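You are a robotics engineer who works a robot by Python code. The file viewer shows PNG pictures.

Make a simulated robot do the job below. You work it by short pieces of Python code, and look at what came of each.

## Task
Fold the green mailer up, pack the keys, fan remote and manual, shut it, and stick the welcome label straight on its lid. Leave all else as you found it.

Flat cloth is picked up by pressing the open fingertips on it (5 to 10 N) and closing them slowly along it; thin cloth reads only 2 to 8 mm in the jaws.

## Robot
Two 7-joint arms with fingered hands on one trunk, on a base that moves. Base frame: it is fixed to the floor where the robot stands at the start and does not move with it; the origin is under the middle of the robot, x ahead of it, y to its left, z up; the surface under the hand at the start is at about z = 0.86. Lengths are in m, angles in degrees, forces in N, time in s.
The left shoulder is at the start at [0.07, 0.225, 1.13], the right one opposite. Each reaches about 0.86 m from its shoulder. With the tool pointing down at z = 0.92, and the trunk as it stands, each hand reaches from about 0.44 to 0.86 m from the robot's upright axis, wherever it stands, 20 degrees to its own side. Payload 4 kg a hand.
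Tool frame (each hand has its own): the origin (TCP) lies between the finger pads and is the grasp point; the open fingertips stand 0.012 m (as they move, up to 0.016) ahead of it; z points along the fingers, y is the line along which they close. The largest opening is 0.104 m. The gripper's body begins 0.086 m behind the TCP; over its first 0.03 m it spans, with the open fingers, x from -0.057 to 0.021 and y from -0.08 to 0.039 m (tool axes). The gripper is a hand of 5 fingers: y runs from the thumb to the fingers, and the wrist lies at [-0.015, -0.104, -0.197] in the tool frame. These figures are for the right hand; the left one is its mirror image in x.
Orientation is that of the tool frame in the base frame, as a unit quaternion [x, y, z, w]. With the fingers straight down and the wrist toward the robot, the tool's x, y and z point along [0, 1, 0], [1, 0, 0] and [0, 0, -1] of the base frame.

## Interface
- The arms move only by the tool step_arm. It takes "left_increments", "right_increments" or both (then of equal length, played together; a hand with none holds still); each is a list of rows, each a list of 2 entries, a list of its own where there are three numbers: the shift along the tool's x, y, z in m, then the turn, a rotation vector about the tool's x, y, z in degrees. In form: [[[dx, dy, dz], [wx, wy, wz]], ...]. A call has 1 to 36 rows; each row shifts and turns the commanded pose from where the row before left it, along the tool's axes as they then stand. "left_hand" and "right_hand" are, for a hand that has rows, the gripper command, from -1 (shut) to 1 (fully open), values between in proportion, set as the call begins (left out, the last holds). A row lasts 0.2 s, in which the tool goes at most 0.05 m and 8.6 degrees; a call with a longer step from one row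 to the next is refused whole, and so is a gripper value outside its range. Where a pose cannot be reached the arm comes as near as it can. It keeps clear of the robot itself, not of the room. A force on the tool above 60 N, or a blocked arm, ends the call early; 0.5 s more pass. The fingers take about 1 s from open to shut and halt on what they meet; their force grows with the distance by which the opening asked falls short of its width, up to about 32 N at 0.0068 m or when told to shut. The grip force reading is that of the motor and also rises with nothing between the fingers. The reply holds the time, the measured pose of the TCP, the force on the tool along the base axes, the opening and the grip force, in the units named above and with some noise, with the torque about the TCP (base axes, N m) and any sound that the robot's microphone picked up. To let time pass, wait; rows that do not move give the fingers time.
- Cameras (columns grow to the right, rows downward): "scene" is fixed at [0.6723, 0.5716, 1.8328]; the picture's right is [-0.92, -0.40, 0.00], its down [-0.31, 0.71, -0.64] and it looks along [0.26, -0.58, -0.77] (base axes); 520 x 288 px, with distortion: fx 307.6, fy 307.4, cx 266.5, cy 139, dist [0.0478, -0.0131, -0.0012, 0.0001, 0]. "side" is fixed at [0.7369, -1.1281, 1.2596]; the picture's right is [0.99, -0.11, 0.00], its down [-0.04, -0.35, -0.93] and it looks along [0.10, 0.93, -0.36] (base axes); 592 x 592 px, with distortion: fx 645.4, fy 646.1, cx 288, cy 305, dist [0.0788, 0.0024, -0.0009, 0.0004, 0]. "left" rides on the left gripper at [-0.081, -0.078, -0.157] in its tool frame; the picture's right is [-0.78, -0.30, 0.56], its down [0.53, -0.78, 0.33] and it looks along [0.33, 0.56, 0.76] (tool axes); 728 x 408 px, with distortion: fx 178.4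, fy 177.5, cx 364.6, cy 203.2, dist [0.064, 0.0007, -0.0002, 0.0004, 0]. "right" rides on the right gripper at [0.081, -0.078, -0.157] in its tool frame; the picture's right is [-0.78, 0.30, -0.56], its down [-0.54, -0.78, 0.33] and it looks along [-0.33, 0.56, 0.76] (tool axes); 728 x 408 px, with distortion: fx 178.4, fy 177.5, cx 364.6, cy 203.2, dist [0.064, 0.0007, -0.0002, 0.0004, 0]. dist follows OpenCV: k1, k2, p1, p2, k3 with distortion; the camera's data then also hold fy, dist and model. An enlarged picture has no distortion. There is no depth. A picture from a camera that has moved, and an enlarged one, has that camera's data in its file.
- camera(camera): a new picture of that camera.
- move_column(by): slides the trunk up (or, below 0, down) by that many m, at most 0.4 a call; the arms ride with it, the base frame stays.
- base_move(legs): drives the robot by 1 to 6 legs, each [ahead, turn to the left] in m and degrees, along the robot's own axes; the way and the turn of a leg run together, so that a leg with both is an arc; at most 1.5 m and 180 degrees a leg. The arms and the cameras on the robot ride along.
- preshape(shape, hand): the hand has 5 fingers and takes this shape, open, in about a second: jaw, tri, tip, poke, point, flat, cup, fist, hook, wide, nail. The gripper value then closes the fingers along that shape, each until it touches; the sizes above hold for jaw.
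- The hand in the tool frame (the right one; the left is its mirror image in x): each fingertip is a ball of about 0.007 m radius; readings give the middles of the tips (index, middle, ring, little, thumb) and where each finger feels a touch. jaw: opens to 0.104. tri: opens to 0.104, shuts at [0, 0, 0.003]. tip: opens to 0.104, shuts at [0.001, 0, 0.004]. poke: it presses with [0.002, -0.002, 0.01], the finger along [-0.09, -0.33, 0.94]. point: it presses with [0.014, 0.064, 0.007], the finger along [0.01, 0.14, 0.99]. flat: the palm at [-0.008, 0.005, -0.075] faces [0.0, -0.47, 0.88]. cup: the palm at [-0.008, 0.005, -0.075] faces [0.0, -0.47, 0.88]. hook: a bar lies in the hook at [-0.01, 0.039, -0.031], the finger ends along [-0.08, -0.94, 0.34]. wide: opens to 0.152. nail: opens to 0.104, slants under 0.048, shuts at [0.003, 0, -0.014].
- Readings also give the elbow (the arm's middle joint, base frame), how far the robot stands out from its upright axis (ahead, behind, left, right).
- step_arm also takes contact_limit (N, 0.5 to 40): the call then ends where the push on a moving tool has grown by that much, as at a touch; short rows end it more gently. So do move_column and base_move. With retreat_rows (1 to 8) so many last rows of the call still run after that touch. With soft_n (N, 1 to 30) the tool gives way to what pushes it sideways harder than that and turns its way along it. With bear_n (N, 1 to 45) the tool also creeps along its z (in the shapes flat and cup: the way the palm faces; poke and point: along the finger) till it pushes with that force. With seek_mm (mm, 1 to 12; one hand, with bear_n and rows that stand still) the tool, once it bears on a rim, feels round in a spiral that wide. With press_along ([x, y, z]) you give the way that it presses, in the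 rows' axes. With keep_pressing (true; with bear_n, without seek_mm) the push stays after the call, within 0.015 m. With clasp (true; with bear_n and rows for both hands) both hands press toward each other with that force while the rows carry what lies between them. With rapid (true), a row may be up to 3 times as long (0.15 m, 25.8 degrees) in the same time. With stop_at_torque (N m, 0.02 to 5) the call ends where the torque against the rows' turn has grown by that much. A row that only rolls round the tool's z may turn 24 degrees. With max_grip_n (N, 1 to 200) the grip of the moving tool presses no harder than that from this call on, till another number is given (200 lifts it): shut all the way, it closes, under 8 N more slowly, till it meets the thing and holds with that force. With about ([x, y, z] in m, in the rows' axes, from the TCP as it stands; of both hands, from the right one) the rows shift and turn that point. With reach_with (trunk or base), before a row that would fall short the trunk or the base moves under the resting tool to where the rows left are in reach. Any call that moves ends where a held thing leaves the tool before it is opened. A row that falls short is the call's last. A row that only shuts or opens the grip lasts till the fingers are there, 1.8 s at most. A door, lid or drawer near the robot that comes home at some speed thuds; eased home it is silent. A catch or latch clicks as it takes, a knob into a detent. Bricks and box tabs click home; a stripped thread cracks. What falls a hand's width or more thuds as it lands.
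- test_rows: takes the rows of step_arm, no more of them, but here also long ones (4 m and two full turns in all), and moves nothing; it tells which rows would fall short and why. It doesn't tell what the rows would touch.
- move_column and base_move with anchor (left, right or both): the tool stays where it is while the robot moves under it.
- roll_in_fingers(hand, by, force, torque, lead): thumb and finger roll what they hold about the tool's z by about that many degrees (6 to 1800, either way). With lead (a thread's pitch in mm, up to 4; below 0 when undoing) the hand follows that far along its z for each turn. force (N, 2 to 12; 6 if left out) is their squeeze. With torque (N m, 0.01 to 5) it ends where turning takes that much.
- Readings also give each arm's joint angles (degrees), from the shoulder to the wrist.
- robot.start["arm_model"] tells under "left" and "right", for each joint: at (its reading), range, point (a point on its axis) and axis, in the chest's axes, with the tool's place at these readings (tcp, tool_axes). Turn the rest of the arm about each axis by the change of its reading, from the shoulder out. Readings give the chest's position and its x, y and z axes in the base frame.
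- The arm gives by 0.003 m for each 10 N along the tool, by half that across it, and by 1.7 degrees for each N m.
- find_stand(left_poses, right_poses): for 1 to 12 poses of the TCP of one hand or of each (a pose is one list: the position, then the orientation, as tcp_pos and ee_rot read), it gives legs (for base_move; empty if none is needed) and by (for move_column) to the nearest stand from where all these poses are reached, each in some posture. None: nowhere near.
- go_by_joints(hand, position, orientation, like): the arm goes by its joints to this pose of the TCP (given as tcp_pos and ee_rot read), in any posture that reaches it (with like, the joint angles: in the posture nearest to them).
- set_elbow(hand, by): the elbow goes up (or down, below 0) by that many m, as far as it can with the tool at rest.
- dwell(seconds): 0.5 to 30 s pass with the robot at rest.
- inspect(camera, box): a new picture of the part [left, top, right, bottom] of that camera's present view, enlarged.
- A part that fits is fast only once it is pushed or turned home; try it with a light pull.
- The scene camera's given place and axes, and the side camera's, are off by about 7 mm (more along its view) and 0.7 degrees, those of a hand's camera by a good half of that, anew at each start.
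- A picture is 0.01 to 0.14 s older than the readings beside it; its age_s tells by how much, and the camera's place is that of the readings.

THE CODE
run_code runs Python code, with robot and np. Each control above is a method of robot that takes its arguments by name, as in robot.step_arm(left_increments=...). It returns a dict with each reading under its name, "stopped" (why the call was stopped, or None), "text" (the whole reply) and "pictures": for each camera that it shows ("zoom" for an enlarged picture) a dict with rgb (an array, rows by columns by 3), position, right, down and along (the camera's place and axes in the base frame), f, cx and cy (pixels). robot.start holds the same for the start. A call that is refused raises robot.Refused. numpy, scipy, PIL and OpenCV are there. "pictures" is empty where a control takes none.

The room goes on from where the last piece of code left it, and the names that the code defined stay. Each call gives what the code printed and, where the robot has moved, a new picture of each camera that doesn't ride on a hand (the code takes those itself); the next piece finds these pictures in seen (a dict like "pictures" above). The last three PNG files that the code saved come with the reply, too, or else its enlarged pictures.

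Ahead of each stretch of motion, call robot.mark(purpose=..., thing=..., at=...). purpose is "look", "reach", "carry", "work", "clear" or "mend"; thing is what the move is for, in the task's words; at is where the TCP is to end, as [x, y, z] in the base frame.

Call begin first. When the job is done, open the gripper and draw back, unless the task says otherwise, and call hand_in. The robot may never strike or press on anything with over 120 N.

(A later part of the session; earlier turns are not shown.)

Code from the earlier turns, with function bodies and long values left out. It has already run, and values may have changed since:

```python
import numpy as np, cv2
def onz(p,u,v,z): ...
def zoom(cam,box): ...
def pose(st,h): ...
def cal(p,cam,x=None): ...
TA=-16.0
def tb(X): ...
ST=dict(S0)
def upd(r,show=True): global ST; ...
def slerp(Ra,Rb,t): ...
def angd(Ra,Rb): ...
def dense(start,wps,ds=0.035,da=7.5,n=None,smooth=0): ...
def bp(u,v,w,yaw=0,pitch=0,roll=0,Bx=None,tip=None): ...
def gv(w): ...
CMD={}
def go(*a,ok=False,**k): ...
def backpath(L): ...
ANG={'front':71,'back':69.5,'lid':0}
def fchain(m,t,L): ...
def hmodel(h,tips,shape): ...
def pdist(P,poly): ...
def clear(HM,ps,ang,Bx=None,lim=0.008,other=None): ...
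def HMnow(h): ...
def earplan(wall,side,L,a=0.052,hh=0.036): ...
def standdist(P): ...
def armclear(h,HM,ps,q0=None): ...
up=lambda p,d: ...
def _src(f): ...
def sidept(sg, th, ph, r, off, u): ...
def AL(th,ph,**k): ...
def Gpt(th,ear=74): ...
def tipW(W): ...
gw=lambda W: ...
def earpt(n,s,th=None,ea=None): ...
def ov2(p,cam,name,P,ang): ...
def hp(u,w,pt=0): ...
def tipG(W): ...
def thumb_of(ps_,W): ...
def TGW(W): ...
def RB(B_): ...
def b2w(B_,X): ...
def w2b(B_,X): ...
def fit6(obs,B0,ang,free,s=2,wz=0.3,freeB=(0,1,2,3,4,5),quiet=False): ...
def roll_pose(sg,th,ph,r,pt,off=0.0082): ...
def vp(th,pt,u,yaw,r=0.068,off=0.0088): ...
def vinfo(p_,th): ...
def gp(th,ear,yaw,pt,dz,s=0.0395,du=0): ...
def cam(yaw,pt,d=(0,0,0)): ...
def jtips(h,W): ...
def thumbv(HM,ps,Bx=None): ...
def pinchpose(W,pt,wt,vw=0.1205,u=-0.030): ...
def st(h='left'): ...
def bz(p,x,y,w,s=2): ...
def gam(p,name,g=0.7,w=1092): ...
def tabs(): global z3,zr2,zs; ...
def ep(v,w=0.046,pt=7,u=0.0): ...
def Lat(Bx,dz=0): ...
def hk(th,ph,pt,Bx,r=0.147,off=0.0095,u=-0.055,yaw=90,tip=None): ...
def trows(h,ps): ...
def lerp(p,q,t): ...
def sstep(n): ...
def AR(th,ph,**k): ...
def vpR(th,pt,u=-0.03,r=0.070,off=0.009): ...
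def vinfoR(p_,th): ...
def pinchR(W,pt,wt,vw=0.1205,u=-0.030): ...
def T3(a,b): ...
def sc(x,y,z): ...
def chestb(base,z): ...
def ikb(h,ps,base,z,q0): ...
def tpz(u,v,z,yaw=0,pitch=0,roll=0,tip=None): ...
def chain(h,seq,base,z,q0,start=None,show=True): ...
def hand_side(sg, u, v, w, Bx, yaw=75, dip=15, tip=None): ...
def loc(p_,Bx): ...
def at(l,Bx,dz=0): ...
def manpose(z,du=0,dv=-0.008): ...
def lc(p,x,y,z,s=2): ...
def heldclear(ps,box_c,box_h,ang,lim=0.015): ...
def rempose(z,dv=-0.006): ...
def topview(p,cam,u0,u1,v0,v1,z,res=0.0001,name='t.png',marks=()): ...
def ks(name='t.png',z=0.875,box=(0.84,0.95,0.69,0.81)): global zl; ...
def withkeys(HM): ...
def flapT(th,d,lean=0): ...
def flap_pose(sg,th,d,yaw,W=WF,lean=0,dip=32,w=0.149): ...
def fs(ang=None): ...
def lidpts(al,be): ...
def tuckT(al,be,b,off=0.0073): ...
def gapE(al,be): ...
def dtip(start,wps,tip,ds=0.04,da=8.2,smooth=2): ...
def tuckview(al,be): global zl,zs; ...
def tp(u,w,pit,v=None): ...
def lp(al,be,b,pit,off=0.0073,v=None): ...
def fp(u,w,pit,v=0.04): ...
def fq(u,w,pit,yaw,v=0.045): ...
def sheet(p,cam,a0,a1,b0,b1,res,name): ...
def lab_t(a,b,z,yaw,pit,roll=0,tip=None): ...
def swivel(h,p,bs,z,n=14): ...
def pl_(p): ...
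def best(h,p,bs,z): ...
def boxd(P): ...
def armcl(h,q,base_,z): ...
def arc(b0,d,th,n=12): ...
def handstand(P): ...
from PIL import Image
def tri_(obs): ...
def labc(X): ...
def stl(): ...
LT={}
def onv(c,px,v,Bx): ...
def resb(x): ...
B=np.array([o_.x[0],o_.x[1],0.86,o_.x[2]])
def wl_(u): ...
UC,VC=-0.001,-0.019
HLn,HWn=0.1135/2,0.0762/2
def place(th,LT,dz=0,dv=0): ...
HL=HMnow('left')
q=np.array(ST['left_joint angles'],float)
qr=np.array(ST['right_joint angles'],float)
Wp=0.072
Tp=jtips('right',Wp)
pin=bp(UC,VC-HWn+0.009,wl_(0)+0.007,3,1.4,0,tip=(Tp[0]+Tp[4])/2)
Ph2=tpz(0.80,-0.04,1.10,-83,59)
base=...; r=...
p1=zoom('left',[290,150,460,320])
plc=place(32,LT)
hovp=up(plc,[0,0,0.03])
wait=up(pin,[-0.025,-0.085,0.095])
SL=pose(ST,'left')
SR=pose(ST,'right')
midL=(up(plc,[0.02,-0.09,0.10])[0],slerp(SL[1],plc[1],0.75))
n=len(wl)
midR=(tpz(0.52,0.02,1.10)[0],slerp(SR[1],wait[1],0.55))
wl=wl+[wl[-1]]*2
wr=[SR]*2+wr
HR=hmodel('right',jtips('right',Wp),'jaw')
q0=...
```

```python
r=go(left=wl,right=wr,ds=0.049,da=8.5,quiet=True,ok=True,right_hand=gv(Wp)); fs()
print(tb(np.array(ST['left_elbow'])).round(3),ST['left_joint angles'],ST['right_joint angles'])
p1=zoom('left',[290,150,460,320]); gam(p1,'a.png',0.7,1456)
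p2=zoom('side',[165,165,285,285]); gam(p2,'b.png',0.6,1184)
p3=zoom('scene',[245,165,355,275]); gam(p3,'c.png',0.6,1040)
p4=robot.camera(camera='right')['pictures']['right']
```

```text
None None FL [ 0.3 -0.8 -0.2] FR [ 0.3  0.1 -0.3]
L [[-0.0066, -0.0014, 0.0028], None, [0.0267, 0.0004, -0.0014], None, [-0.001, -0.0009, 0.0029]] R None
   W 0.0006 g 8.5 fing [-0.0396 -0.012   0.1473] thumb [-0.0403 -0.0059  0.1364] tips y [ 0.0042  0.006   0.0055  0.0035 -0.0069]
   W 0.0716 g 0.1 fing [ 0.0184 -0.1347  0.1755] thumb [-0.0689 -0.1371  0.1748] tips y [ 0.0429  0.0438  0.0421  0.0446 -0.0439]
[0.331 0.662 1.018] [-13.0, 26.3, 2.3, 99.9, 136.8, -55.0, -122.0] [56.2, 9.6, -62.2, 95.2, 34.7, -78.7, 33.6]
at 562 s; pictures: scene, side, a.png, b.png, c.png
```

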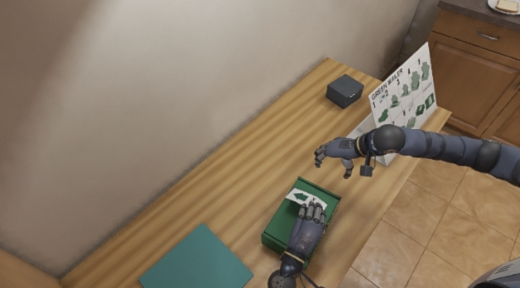

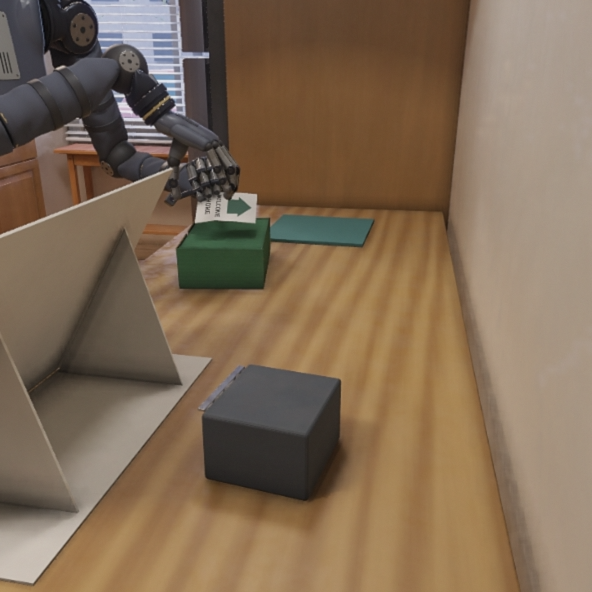

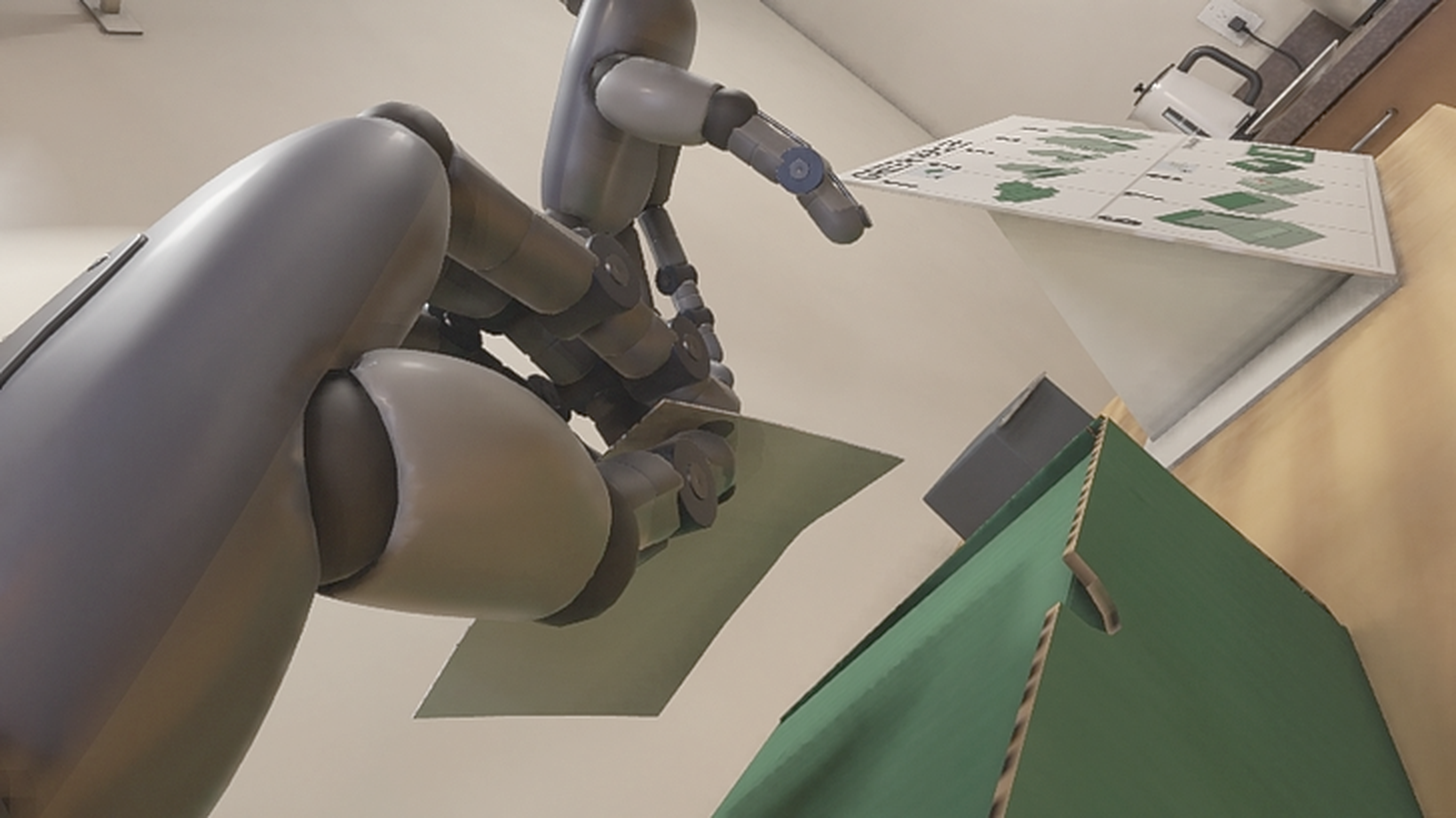

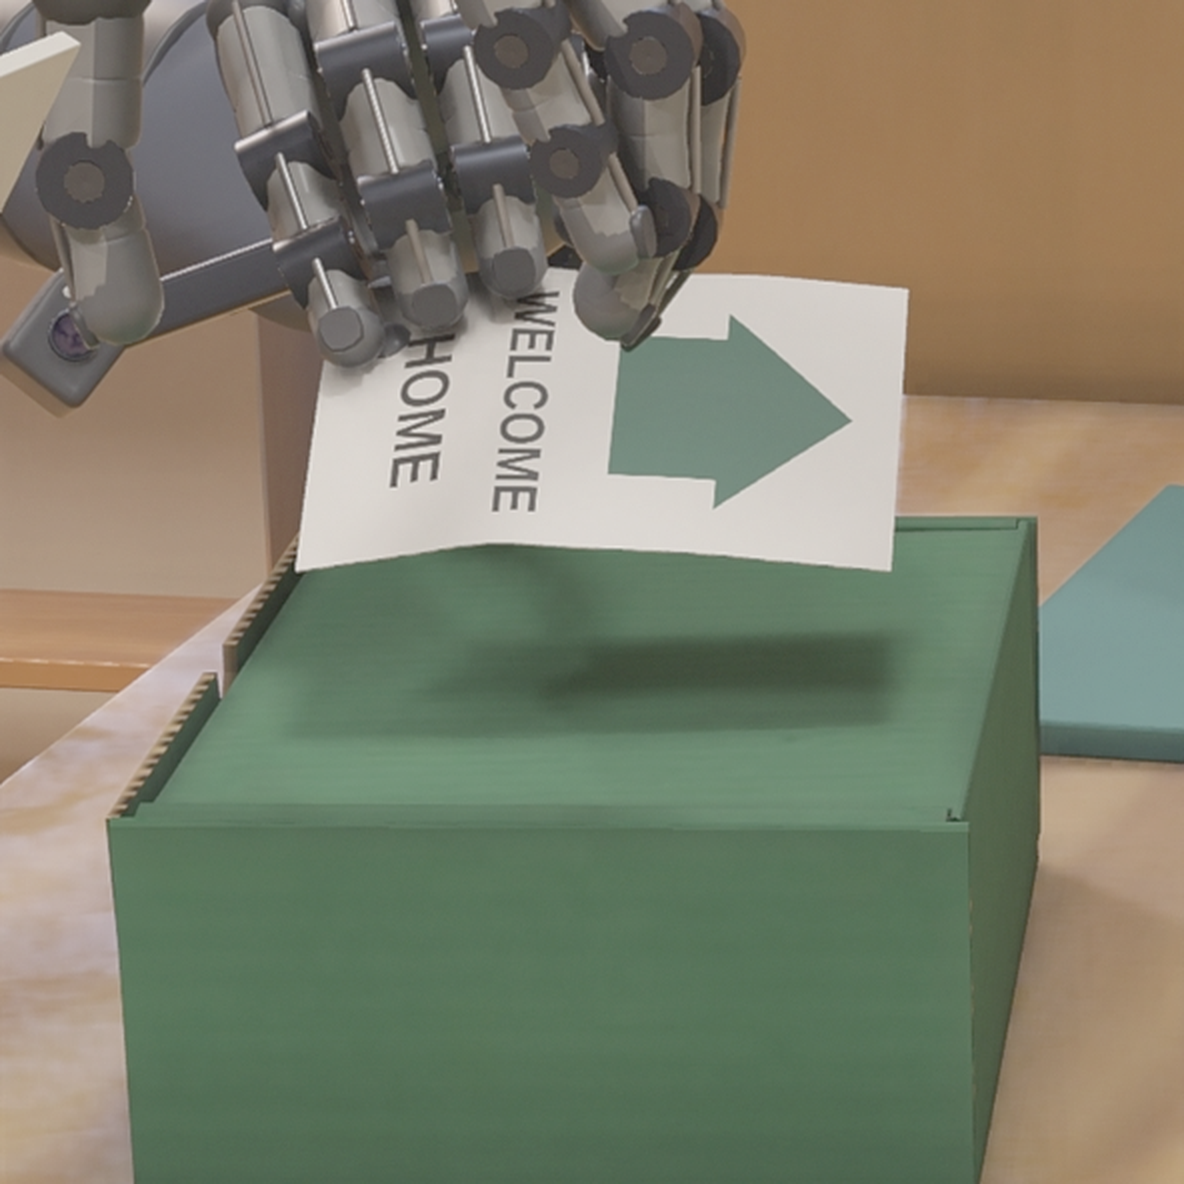

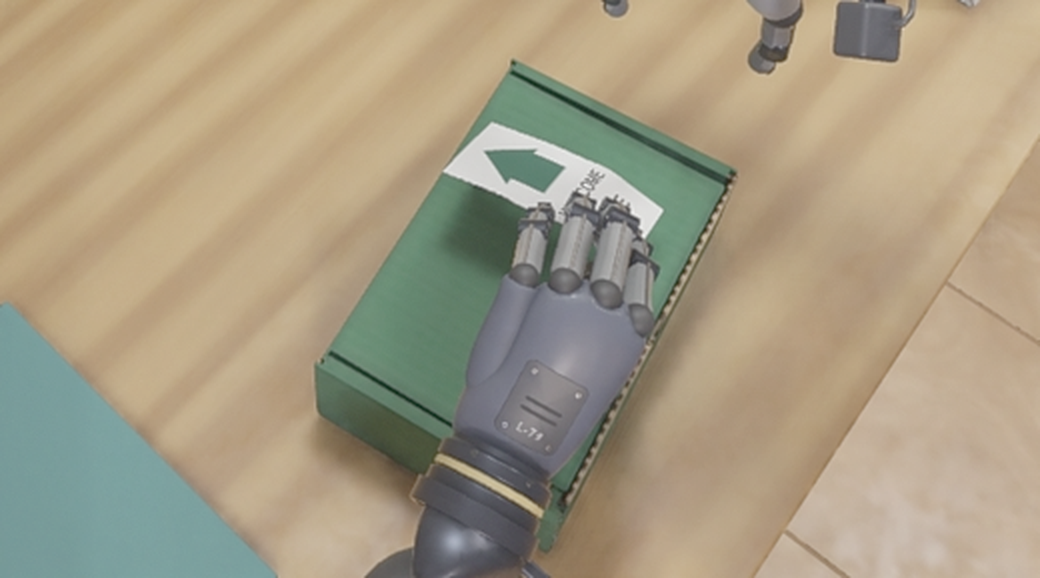

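```python
c1=cal(p1,'left'); c2=cal(p2,'side'); c3=cal(p3,'scene')
O={'NR':((904,460),(296,572),(663,211)),'FR':((659,715),(891,571),(491,123)),'FL':((414,717),(908,290),(443,172))}
P,R=pose(ST,'left'); LT2=dict(LT)
for k,o in O.items():
    ob=[(c,np.array(x)/2) for c,x in zip((c1,c2,c3),o)]
    X,e=tri_(ob); X2,e2=tri_(ob[1:]); print(k,w2b(B,X).round(4),e,'fixed cams',w2b(B,X2).round(4),e2,'pred',w2b(B,P+R@LT[k]).round(4)); LT2[k]=R.T@(X2-P)
X,e=tri_([(c2,np.array((490,544))/2),(c3,np.array((603,168))/2)]); print('kink',w2b(B,X).round(4),e)
Image.fromarray(p4['rgb']).save('a.png')
p5=zoom('right',[400,170,600,330]); gam(p5,'b.png',0.7,1456)
```

```text
NR [-0.0533 -0.0545  0.1066] [0.0008, 0.0005, 0.0006] fixed cams [-0.0531 -0.0544  0.1062] [0.0002, 0.0002] pred [-0.0523 -0.0573  0.1054]
FR [ 0.0596 -0.0548  0.1069] [0.0021, 0.0004, 0.0019] fixed cams [ 0.0602 -0.0532  0.1068] [0.0004, 0.0004] pred [ 0.0608 -0.0573  0.1082]
FL [0.0589 0.0095 0.1471] [0.0023, 0.0007, 0.0021] fixed cams [0.0594 0.0117 0.1473] [0.0003, 0.0003] pred [0.0594 0.0059 0.1492]
kink [-0.0135 -0.058   0.1128] [0.002, 0.002]
at 562 s; pictures: a.png, b.png
```

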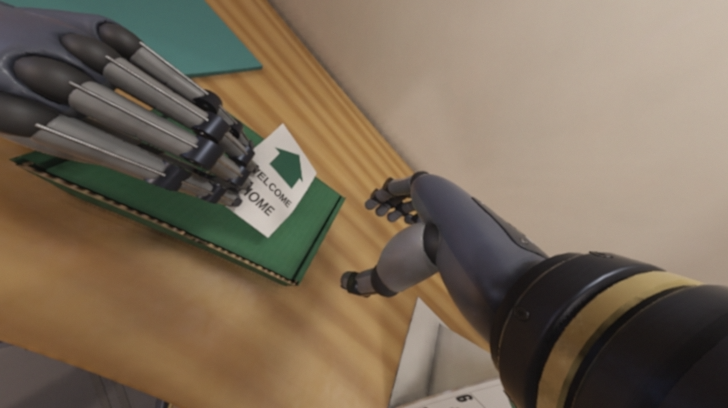

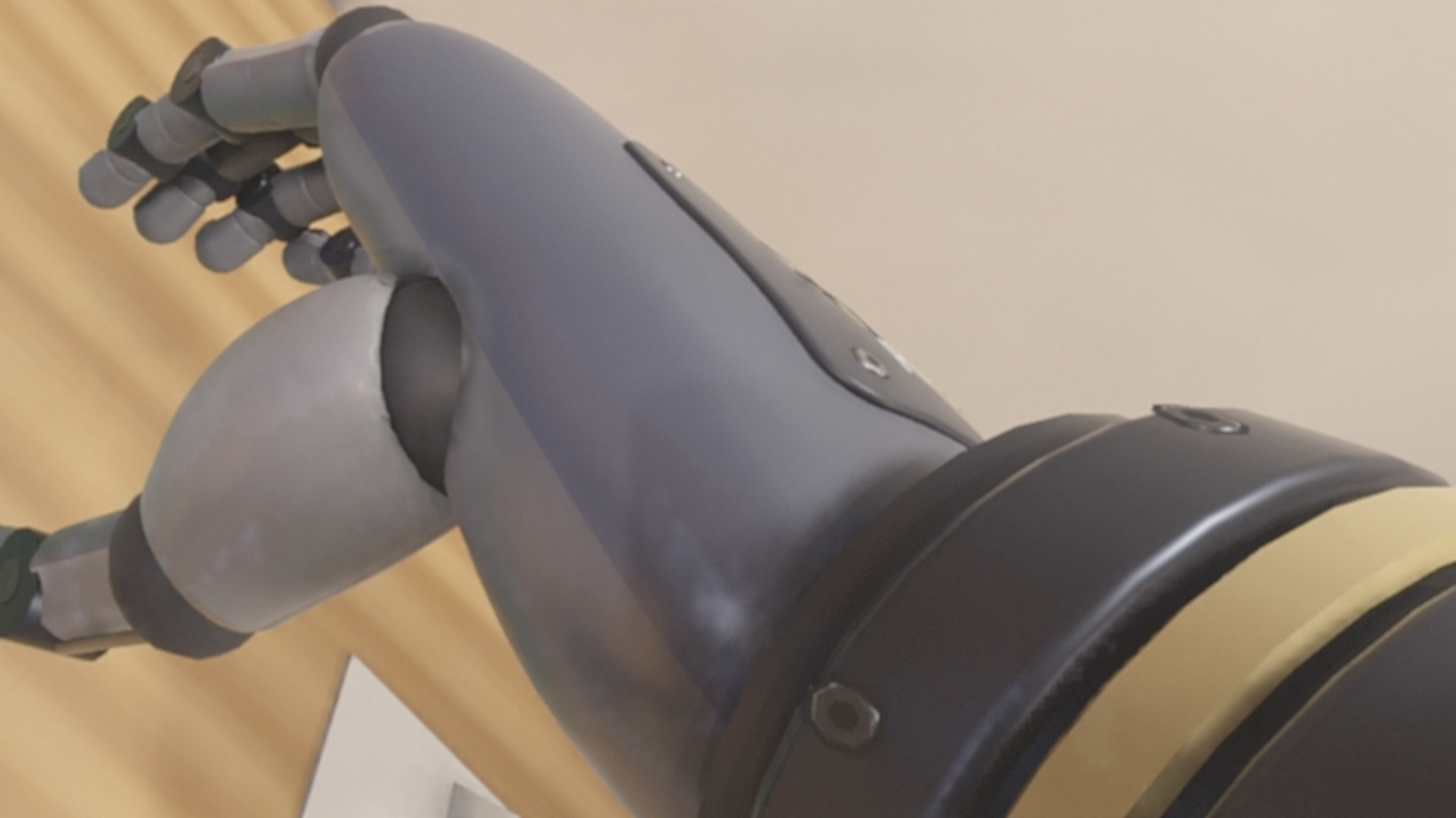

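```python
p5=zoom('right',[215,110,365,300]); gam(p5,'b.png',0.7,1456)
```

```text
at 562 s; pictures: b.png
```

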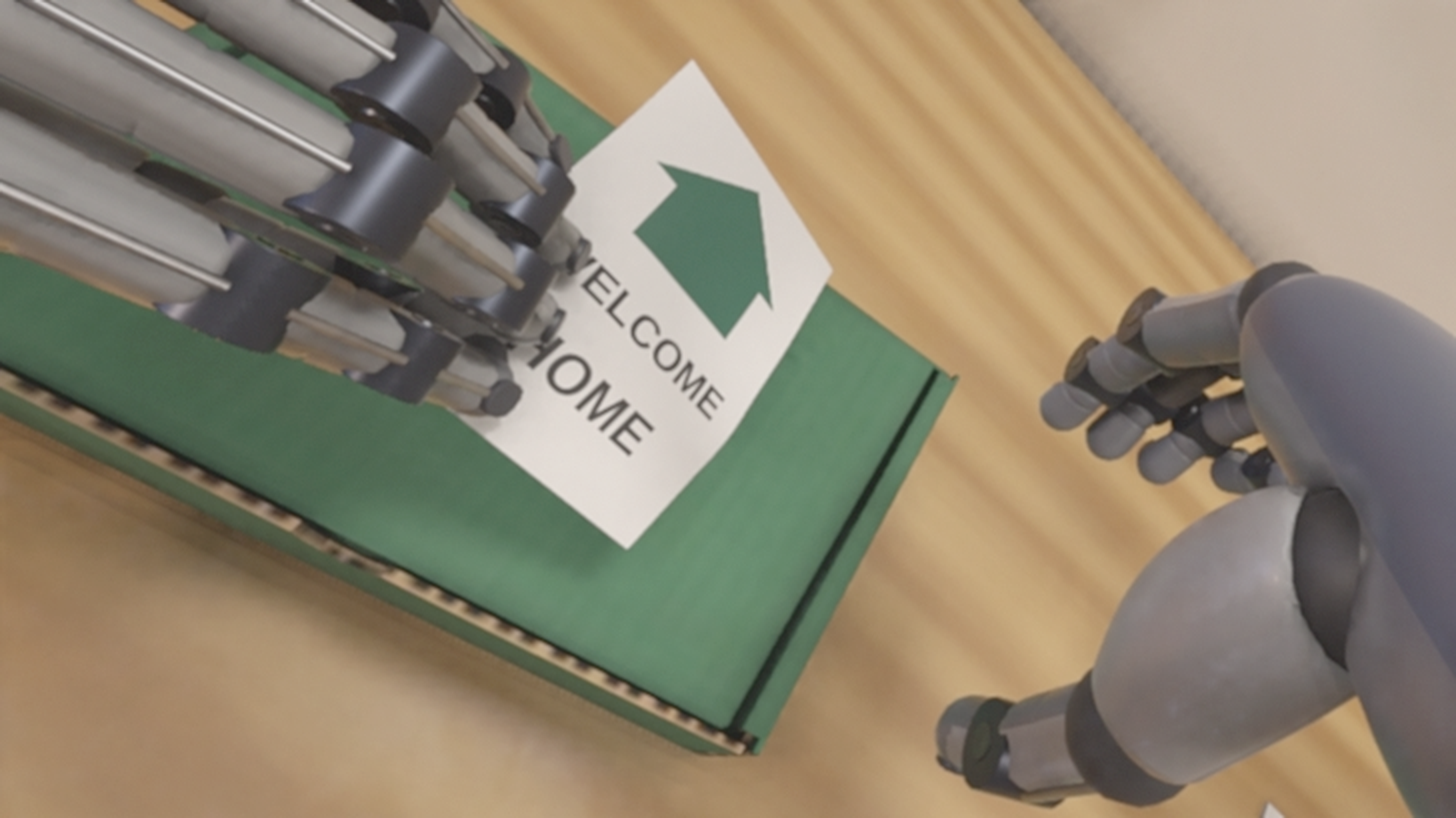

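```python
c5=cal(p5,'right')
def onw(c,px,w): return w2b(B,onz(c,px[0]/2,px[1]/2,0.86+w))
for nm,px,w in (('NR',(627,549),0.1062),('FR',(832,271),0.1068),('FL',(693,60),0.1473),('rimRB',(958,377),0.076),('rimRF',(759,755),0.076),('lidRB',(933,367),0.0743),('lidRF',(728,733),0.071)):
    print(nm,onw(c5,px,w).round(4))
print('hand',w2b(B,pose(ST,'left')[0]).round(4),'cmd',w2b(B,CMD['left'][0]).round(4),angd(pose(ST,'left')[1],CMD['left'][1]))
```

```text
NR [-0.0518 -0.0581  0.1062]
FR [ 0.0622 -0.057   0.1068]
FL [0.0625 0.0086 0.1473]
rimRB [ 0.0804 -0.1233  0.076 ]
rimRF [-0.077  -0.1246  0.076 ]
lidRB [ 0.0781 -0.1123  0.0743]
lidRF [-0.0749 -0.1142  0.071 ]
hand [-0.0412 -0.0069  0.1435] cmd [-0.0465 -0.0067  0.1412] 0.0476980254579154
at 562 s; pictures: none, as the robot has not moved
```

```python
def wl_(u): return 0.0725+0.025*u
plc=place(32,LT2); 
plc=(plc[0],plc[1]); plc2=up(plc,[0,0.002,-0.0045])
pin=bp(UC,VC-HWn+0.009,wl_(0)+0.002+0.007,3,2.0,0,tip=(Tp[0]+Tp[4])/2)
pinh=up(pin,[0,-0.008,0.03])
print(w2b(B,plc[0]).round(4),angd(plc[1],pose(ST,'left')[1]),clear(HL,plc2,ANG,lim=0.012,other=(HR,pin)))
SL=pose(ST,'left'); SR=pose(ST,'right')
wl=dense(SL,[up(plc,[0,0,0.008])],0.009)+dense(up(plc,[0,0,0.008]),[plc,plc2],0.003)
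wr=dense(SR,[up(pin,[-0.005,-0.03,0.06]),pinh],n=len(wl),smooth=2)
print(len(wl),[clear(HL,a,ANG,lim=0.01,other=(HR,b)) for a,b in zip(wl,wr)])
robot.mark(purpose='carry',thing='welcome label',at=plc2[0].round(3).tolist())
r=go(left=wl,right=wr,quiet=True,ok=True); fs()
p1=zoom('left',[290,150,460,320]); gam(p1,'a.png',0.7,1100)
p2=zoom('side',[165,165,285,285]); gam(p2,'b.png',0.6,1184)
p5=zoom('right',[240,130,440,330]); gam(p5,'c.png',0.7,1456)
```

```text
[-0.046  -0.0098  0.1088] 1.2806380896288492 wrist-outL:3 wrist-spL:3 wrist-inL:7 wrist-feL:8 palm-spL:11
9 ['', '', '', '', 'wrist-spL:9 wrist-outL:9', 'wrist-spL:7 wrist-outL:7', 'wrist-spL:5 wrist-outL:5 wrist-inL:9', 'wrist-spL:4 wrist-outL:4 wrist-inL:8 wrist-feL:9', 'wrist-outL:3 wrist-spL:3 wrist-inL:7 wrist-feL:8']
None None FL [0.2 0.1 0.2] FR [-0.4  0.2  0.4]
L [[-0.0068, -0.0018, 0.0035], None, [0.0264, 0.0, -0.0005], None, [-0.001, -0.0002, 0.0025]] R None
   W 0.0006 g 7.6 fing [-0.0458 -0.012   0.1072] thumb [-0.0462 -0.0058  0.0964] tips y [ 0.0042  0.006   0.0055  0.0035 -0.0069]
   W 0.0716 g 0.1 fing [ 0.0426 -0.0598  0.1128] thumb [-0.0446 -0.0619  0.1115] tips y [ 0.0429  0.0438  0.0421  0.0446 -0.0439]
at 564 s; pictures: scene, side, a.png, b.png, c.png
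```

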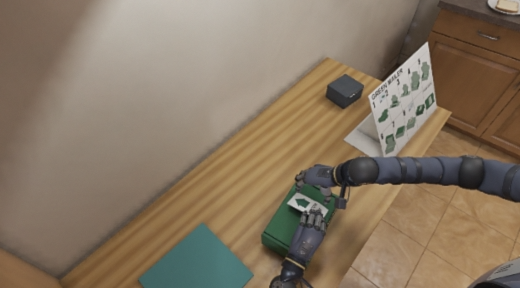

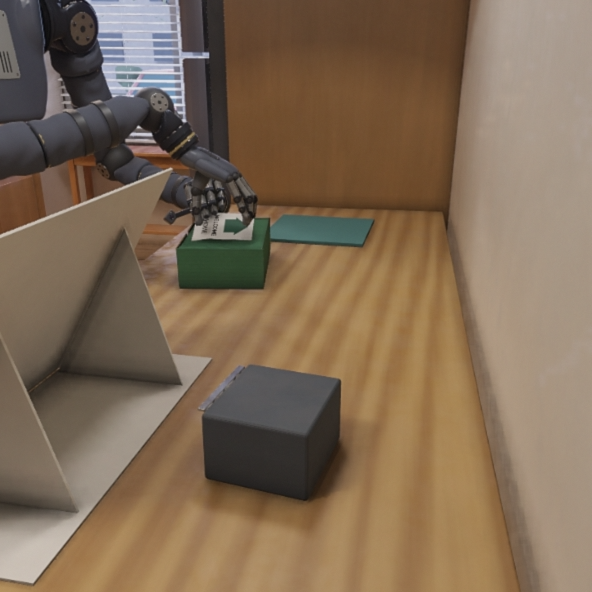

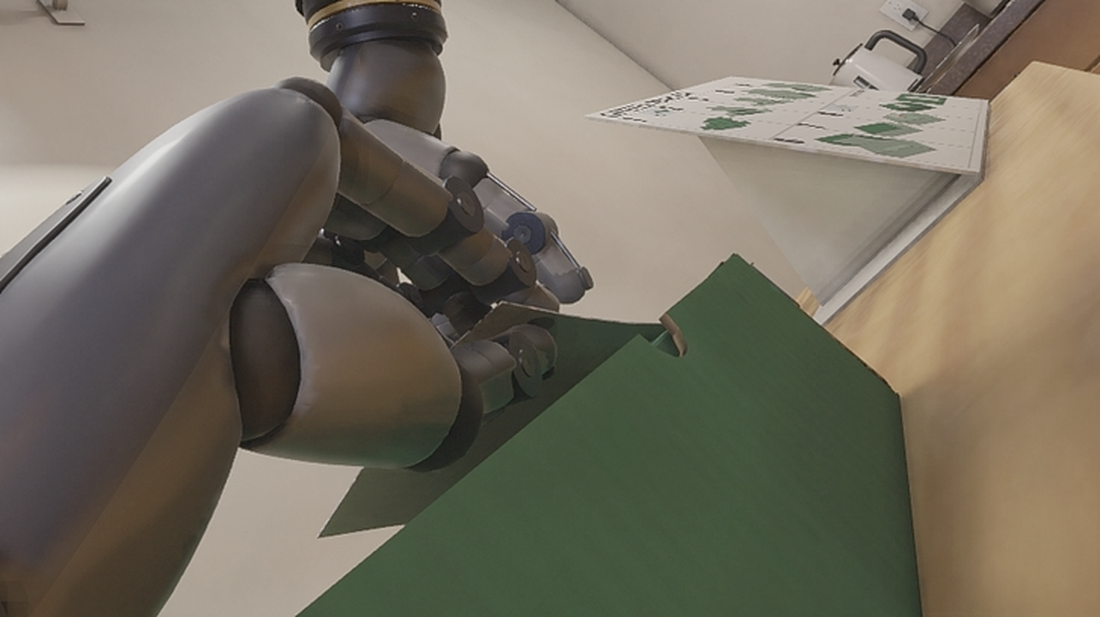

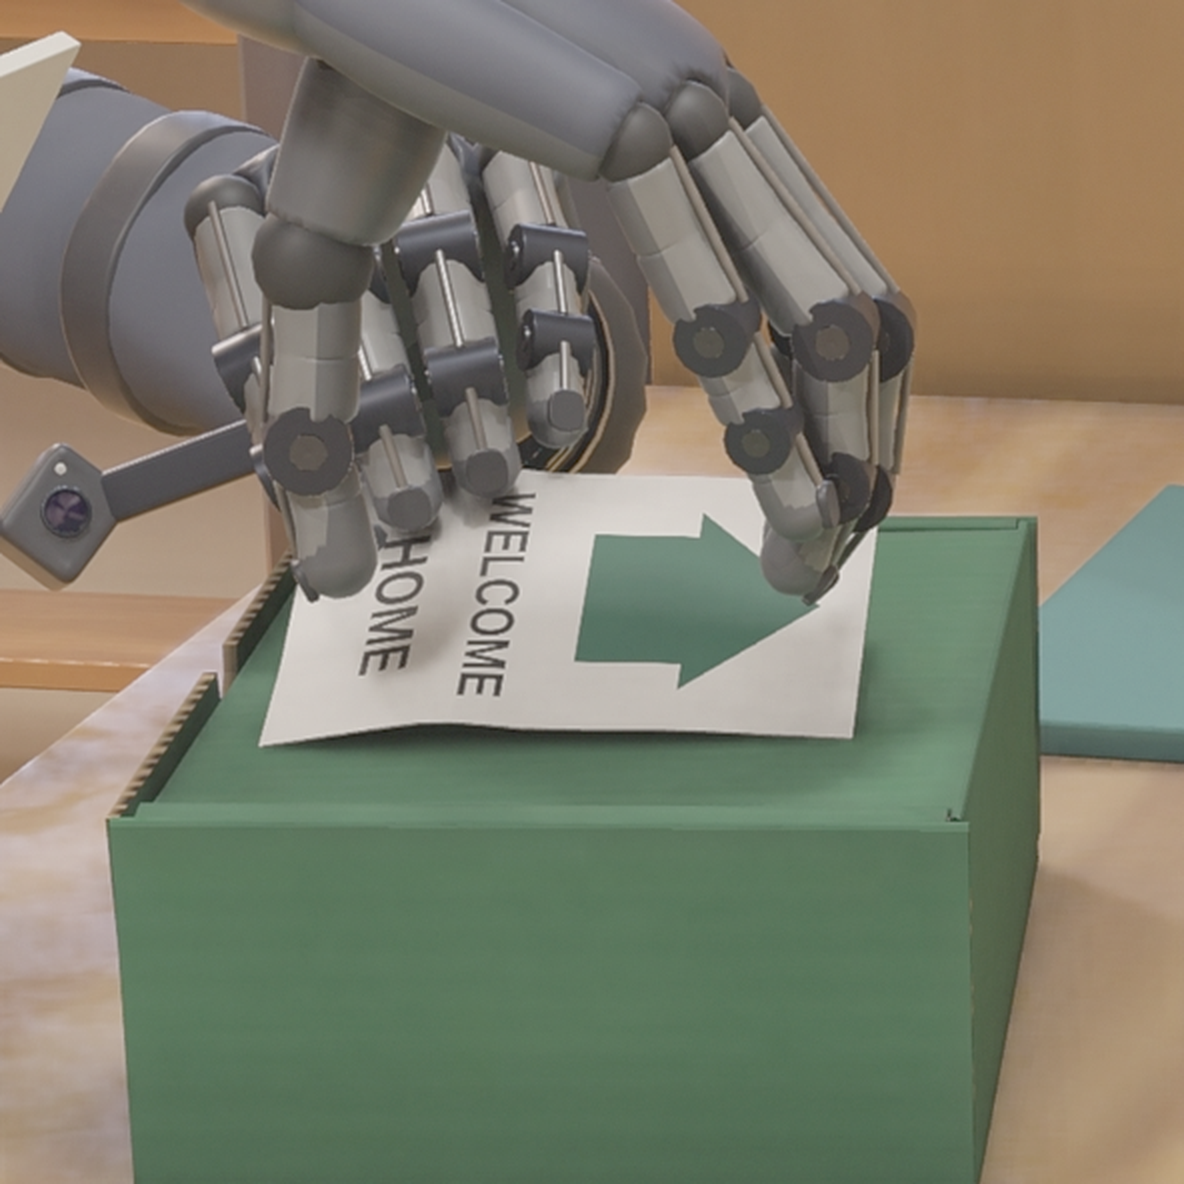

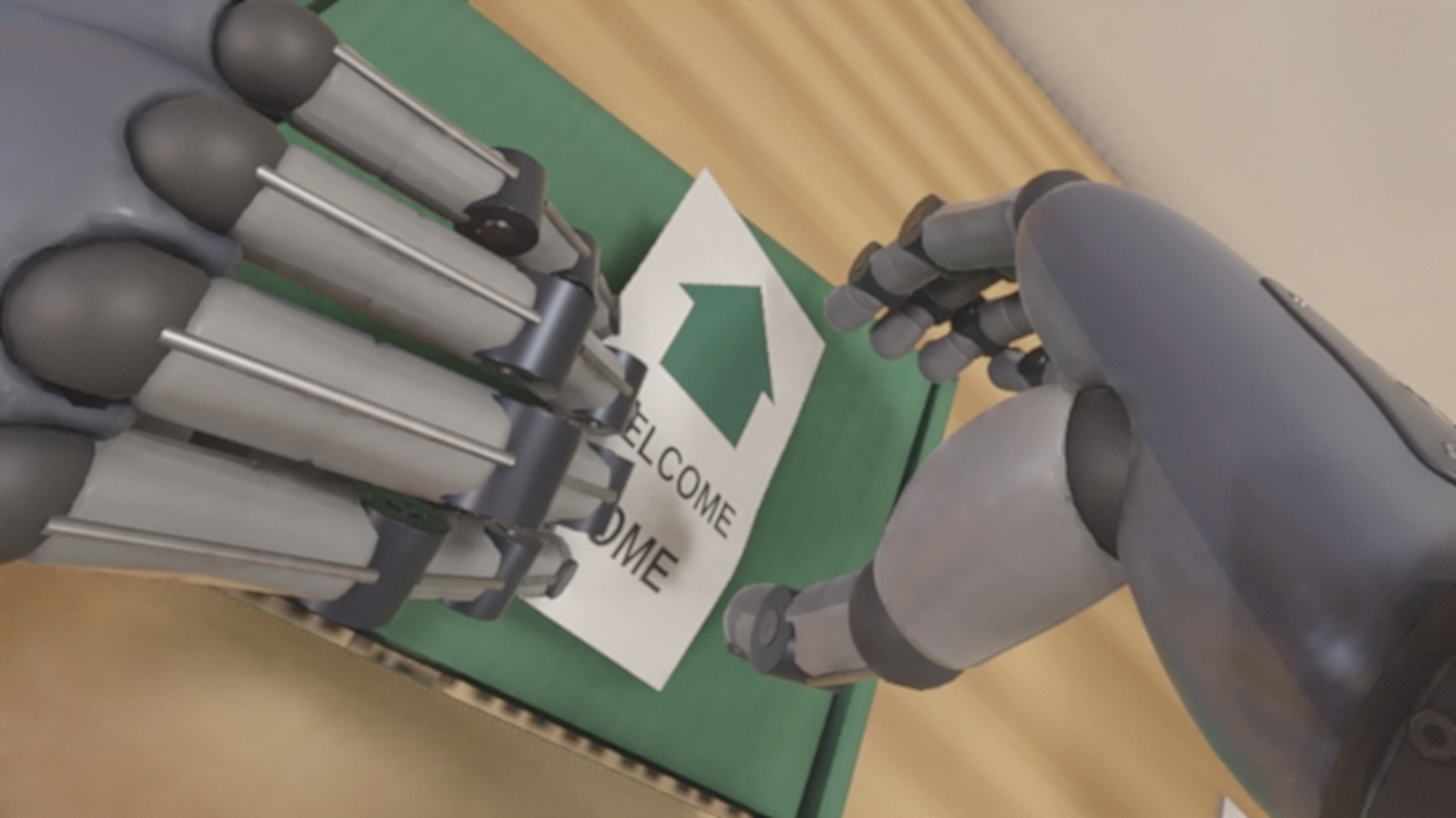

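```python
c2=cal(p2,'side'); c5=cal(p5,'right'); p3=zoom('scene',[260,175,340,235]); gam(p3,'a.png',0.6,1040)
for nm,a,b in (('NR',(258,747),(660,690)),('FR',(853,738),(825,345))):
    X,e=tri_([(c2,np.array(a)/2),(c5,np.array(b)/2)]); print(nm,w2b(B,X).round(4),e)
Tm=Tp[1]
def rub(u,v,dz=0,yaw=50,pit=-12,roll=-5): return bp(u,v,wl_(u)+0.002+0.007+dz,yaw,pit,roll,tip=Tm)
for ro in (-6,0,6):
    P_=rub(0.038,-0.051,roll=ro); print(ro,[w2b(B,P_[0]+P_[1]@t).round(4).tolist() for t in Tp])
qr=np.array(ST['right_joint angles'],float)
for yw in (50,40):
  q0=qr.copy(); prev=pose(ST,'right'); seq=[]
  for nm,P_ in (('pin',rub(0.038,-0.051,yaw=yw)),('e1',rub(0.038,0.026,yaw=yw)),('s3',rub(-0.04,-0.064,yaw=yw)),('e3',rub(-0.04,0.026,yaw=yw))):
    for d_ in dense(prev,[P_],0.03,8): q0,e,m,el=ikb('right',d_,base,1.31,q0)
    prev=P_; seq.append(P_); print(yw,nm,q0.round(),round(e,4),round(m),tb(el).round(2))
  print(trows('right',dense(pose(ST,'right'),[up(seq[0],[0,0,0.02])]+seq[:1]))[:200])
```

```text
NR [-0.0611 -0.0629  0.0741] [0.0002, 0.0002]
FR [ 0.0533 -0.0664  0.0778] [0.0004, 0.0004]
-6 [[0.0248, -0.0403, 0.0814], [0.038, -0.051, 0.0825], [0.0518, -0.0597, 0.0878], [0.0634, -0.0664, 0.1061], [-0.0251, -0.109, 0.1011]]
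0 [[0.0251, -0.04, 0.0831], [0.038, -0.051, 0.0825], [0.052, -0.0603, 0.0862], [0.0648, -0.0684, 0.1029], [-0.0249, -0.1088, 0.1022]]
6 [[0.0254, -0.0398, 0.0849], [0.038, -0.051, 0.0825], [0.052, -0.0608, 0.0844], [0.0659, -0.0702, 0.0996], [-0.0246, -0.1088, 0.1033]]
50 pin [ 68.  -3. -82.  63.  70. -63. -20.] 0.0 20 [0.43 0.01 1.19]
50 e1 [ 69. -12. -87.  60.  69. -61. -12.] 0.0 11 [0.44 0.06 1.2 ]
50 s3 [ 69.  10. -89.  87.  67. -61.  -6.] 0.0 33 [ 0.4  -0.06  1.19]
50 e3 [ 68.  -1. -91.  84.  62. -63.   4.] 0.0 22 [0.42 0.   1.19]
every row is in reach
right fingertips at the last pose, as now bent (base frame): [[0.774, 0.081, 0.942], [0.786, 0.069, 0.943], [0.797, 0.058, 0.949], [0.81, 0.051, 0.962], [0.715, 0.02, 0.962]]
40 pin [ 67.  -3. -82.  67.  63. -64.  -5.] 0.0 20 [0.42 0.01 1.18]
40 e1 [ 68. -12. -87.  63.  62. -62.   3.] 0.0 11 [0.44 0.06 1.19]
40 s3 [ 68.  10. -89.  90.  60. -64.   8.] 0.0 33 [ 0.4  -0.06  1.19]
40 e3 [ 67.  -2. -90.  86.  55. -66.  17.] 0.0 21 [0.42 0.01 1.18]
every row is in reach
right fingertips at the last pose, as now bent (base frame): [[0.776, 0.083, 0.942], [0.786, 0.069, 0.943], [0.795, 0.056, 0.949], [0.806, 0.047, 0.962], [0.708, 0.033, 0.962]]
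at 564 s; pictures: scene, side, a.png
```

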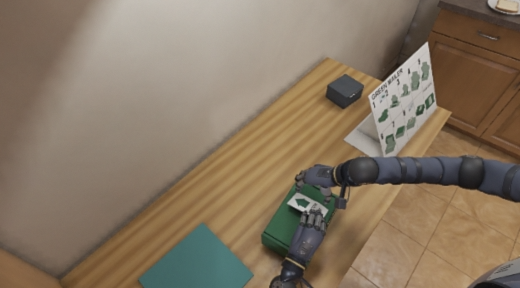

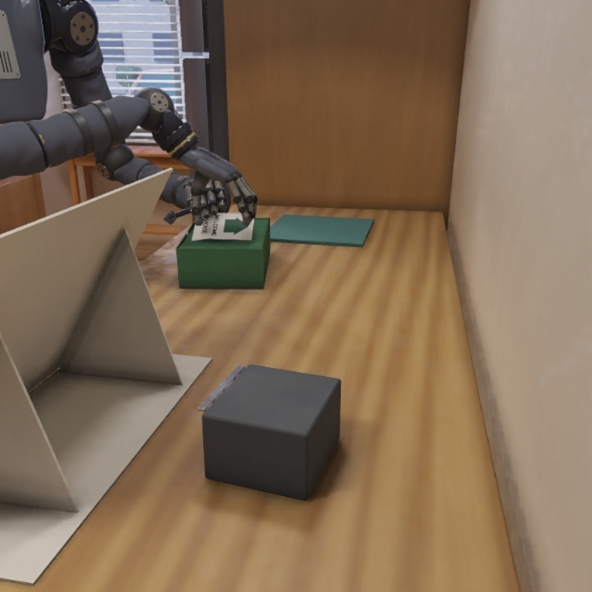

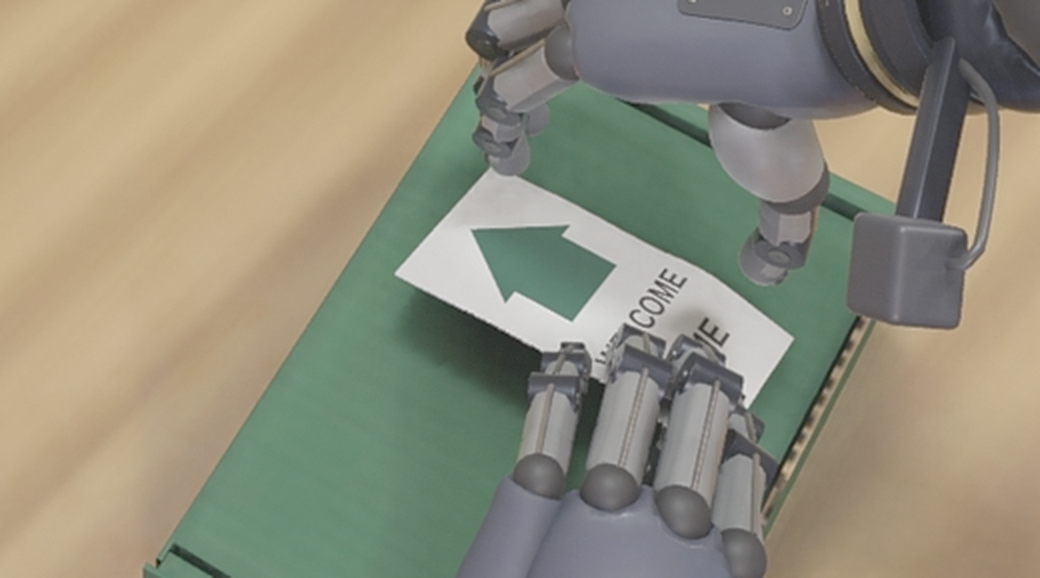

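```python
c3=cal(p3,'scene')
for nm,a,b in (('NR',(258,747),(795,339)),('FR',(853,738),(491,167))):
    X,e=tri_([(c2,np.array(a)/2),(c3,np.array(b)/2)]); print(nm,w2b(B,X).round(4),e)
for nm,px,w in (('NR',(660,690),0.0711),('FR',(825,345),0.074),('lidR1',(805,800),0.0715),('lidR2',(935,385),0.0743),('rimR1',(843,800),0.076),('rimR2',(958,385),0.076)):
    print(nm,onw(c5,px,w).round(4))
for px in ((795,339),(705,266),(600,219),(520,181)): print('edge scene',px,onw(c3,px,wl_(0)).round(4))
p6=zoom('right',[320,170,400,290]); gam(p6,'a.png',0.7,1456)
p7=zoom('side',[185,215,265,255]); gam(p7,'b.png',0.6,1184)
```

```text
NR [-0.0616 -0.0587  0.0729] [0.0001, 0.0001]
FR [ 0.0528 -0.0612  0.0762] [0.0002, 0.0002]
NR [-0.0609 -0.0642  0.0711]
FR [ 0.0565 -0.0681  0.074 ]
lidR1 [-0.0687 -0.1163  0.0715]
lidR2 [ 0.072  -0.1168  0.0743]
rimR1 [-0.0652 -0.1252  0.076 ]
rimR2 [ 0.0776 -0.1259  0.076 ]
edge scene (795, 339) [-0.0614 -0.0589  0.0725]
edge scene (705, 266) [-0.0248 -0.0675  0.0725]
edge scene (600, 219) [ 0.0131 -0.0649  0.0725]
edge scene (520, 181) [ 0.0428 -0.0636  0.0725]
at 564 s; pictures: a.png, b.png
```

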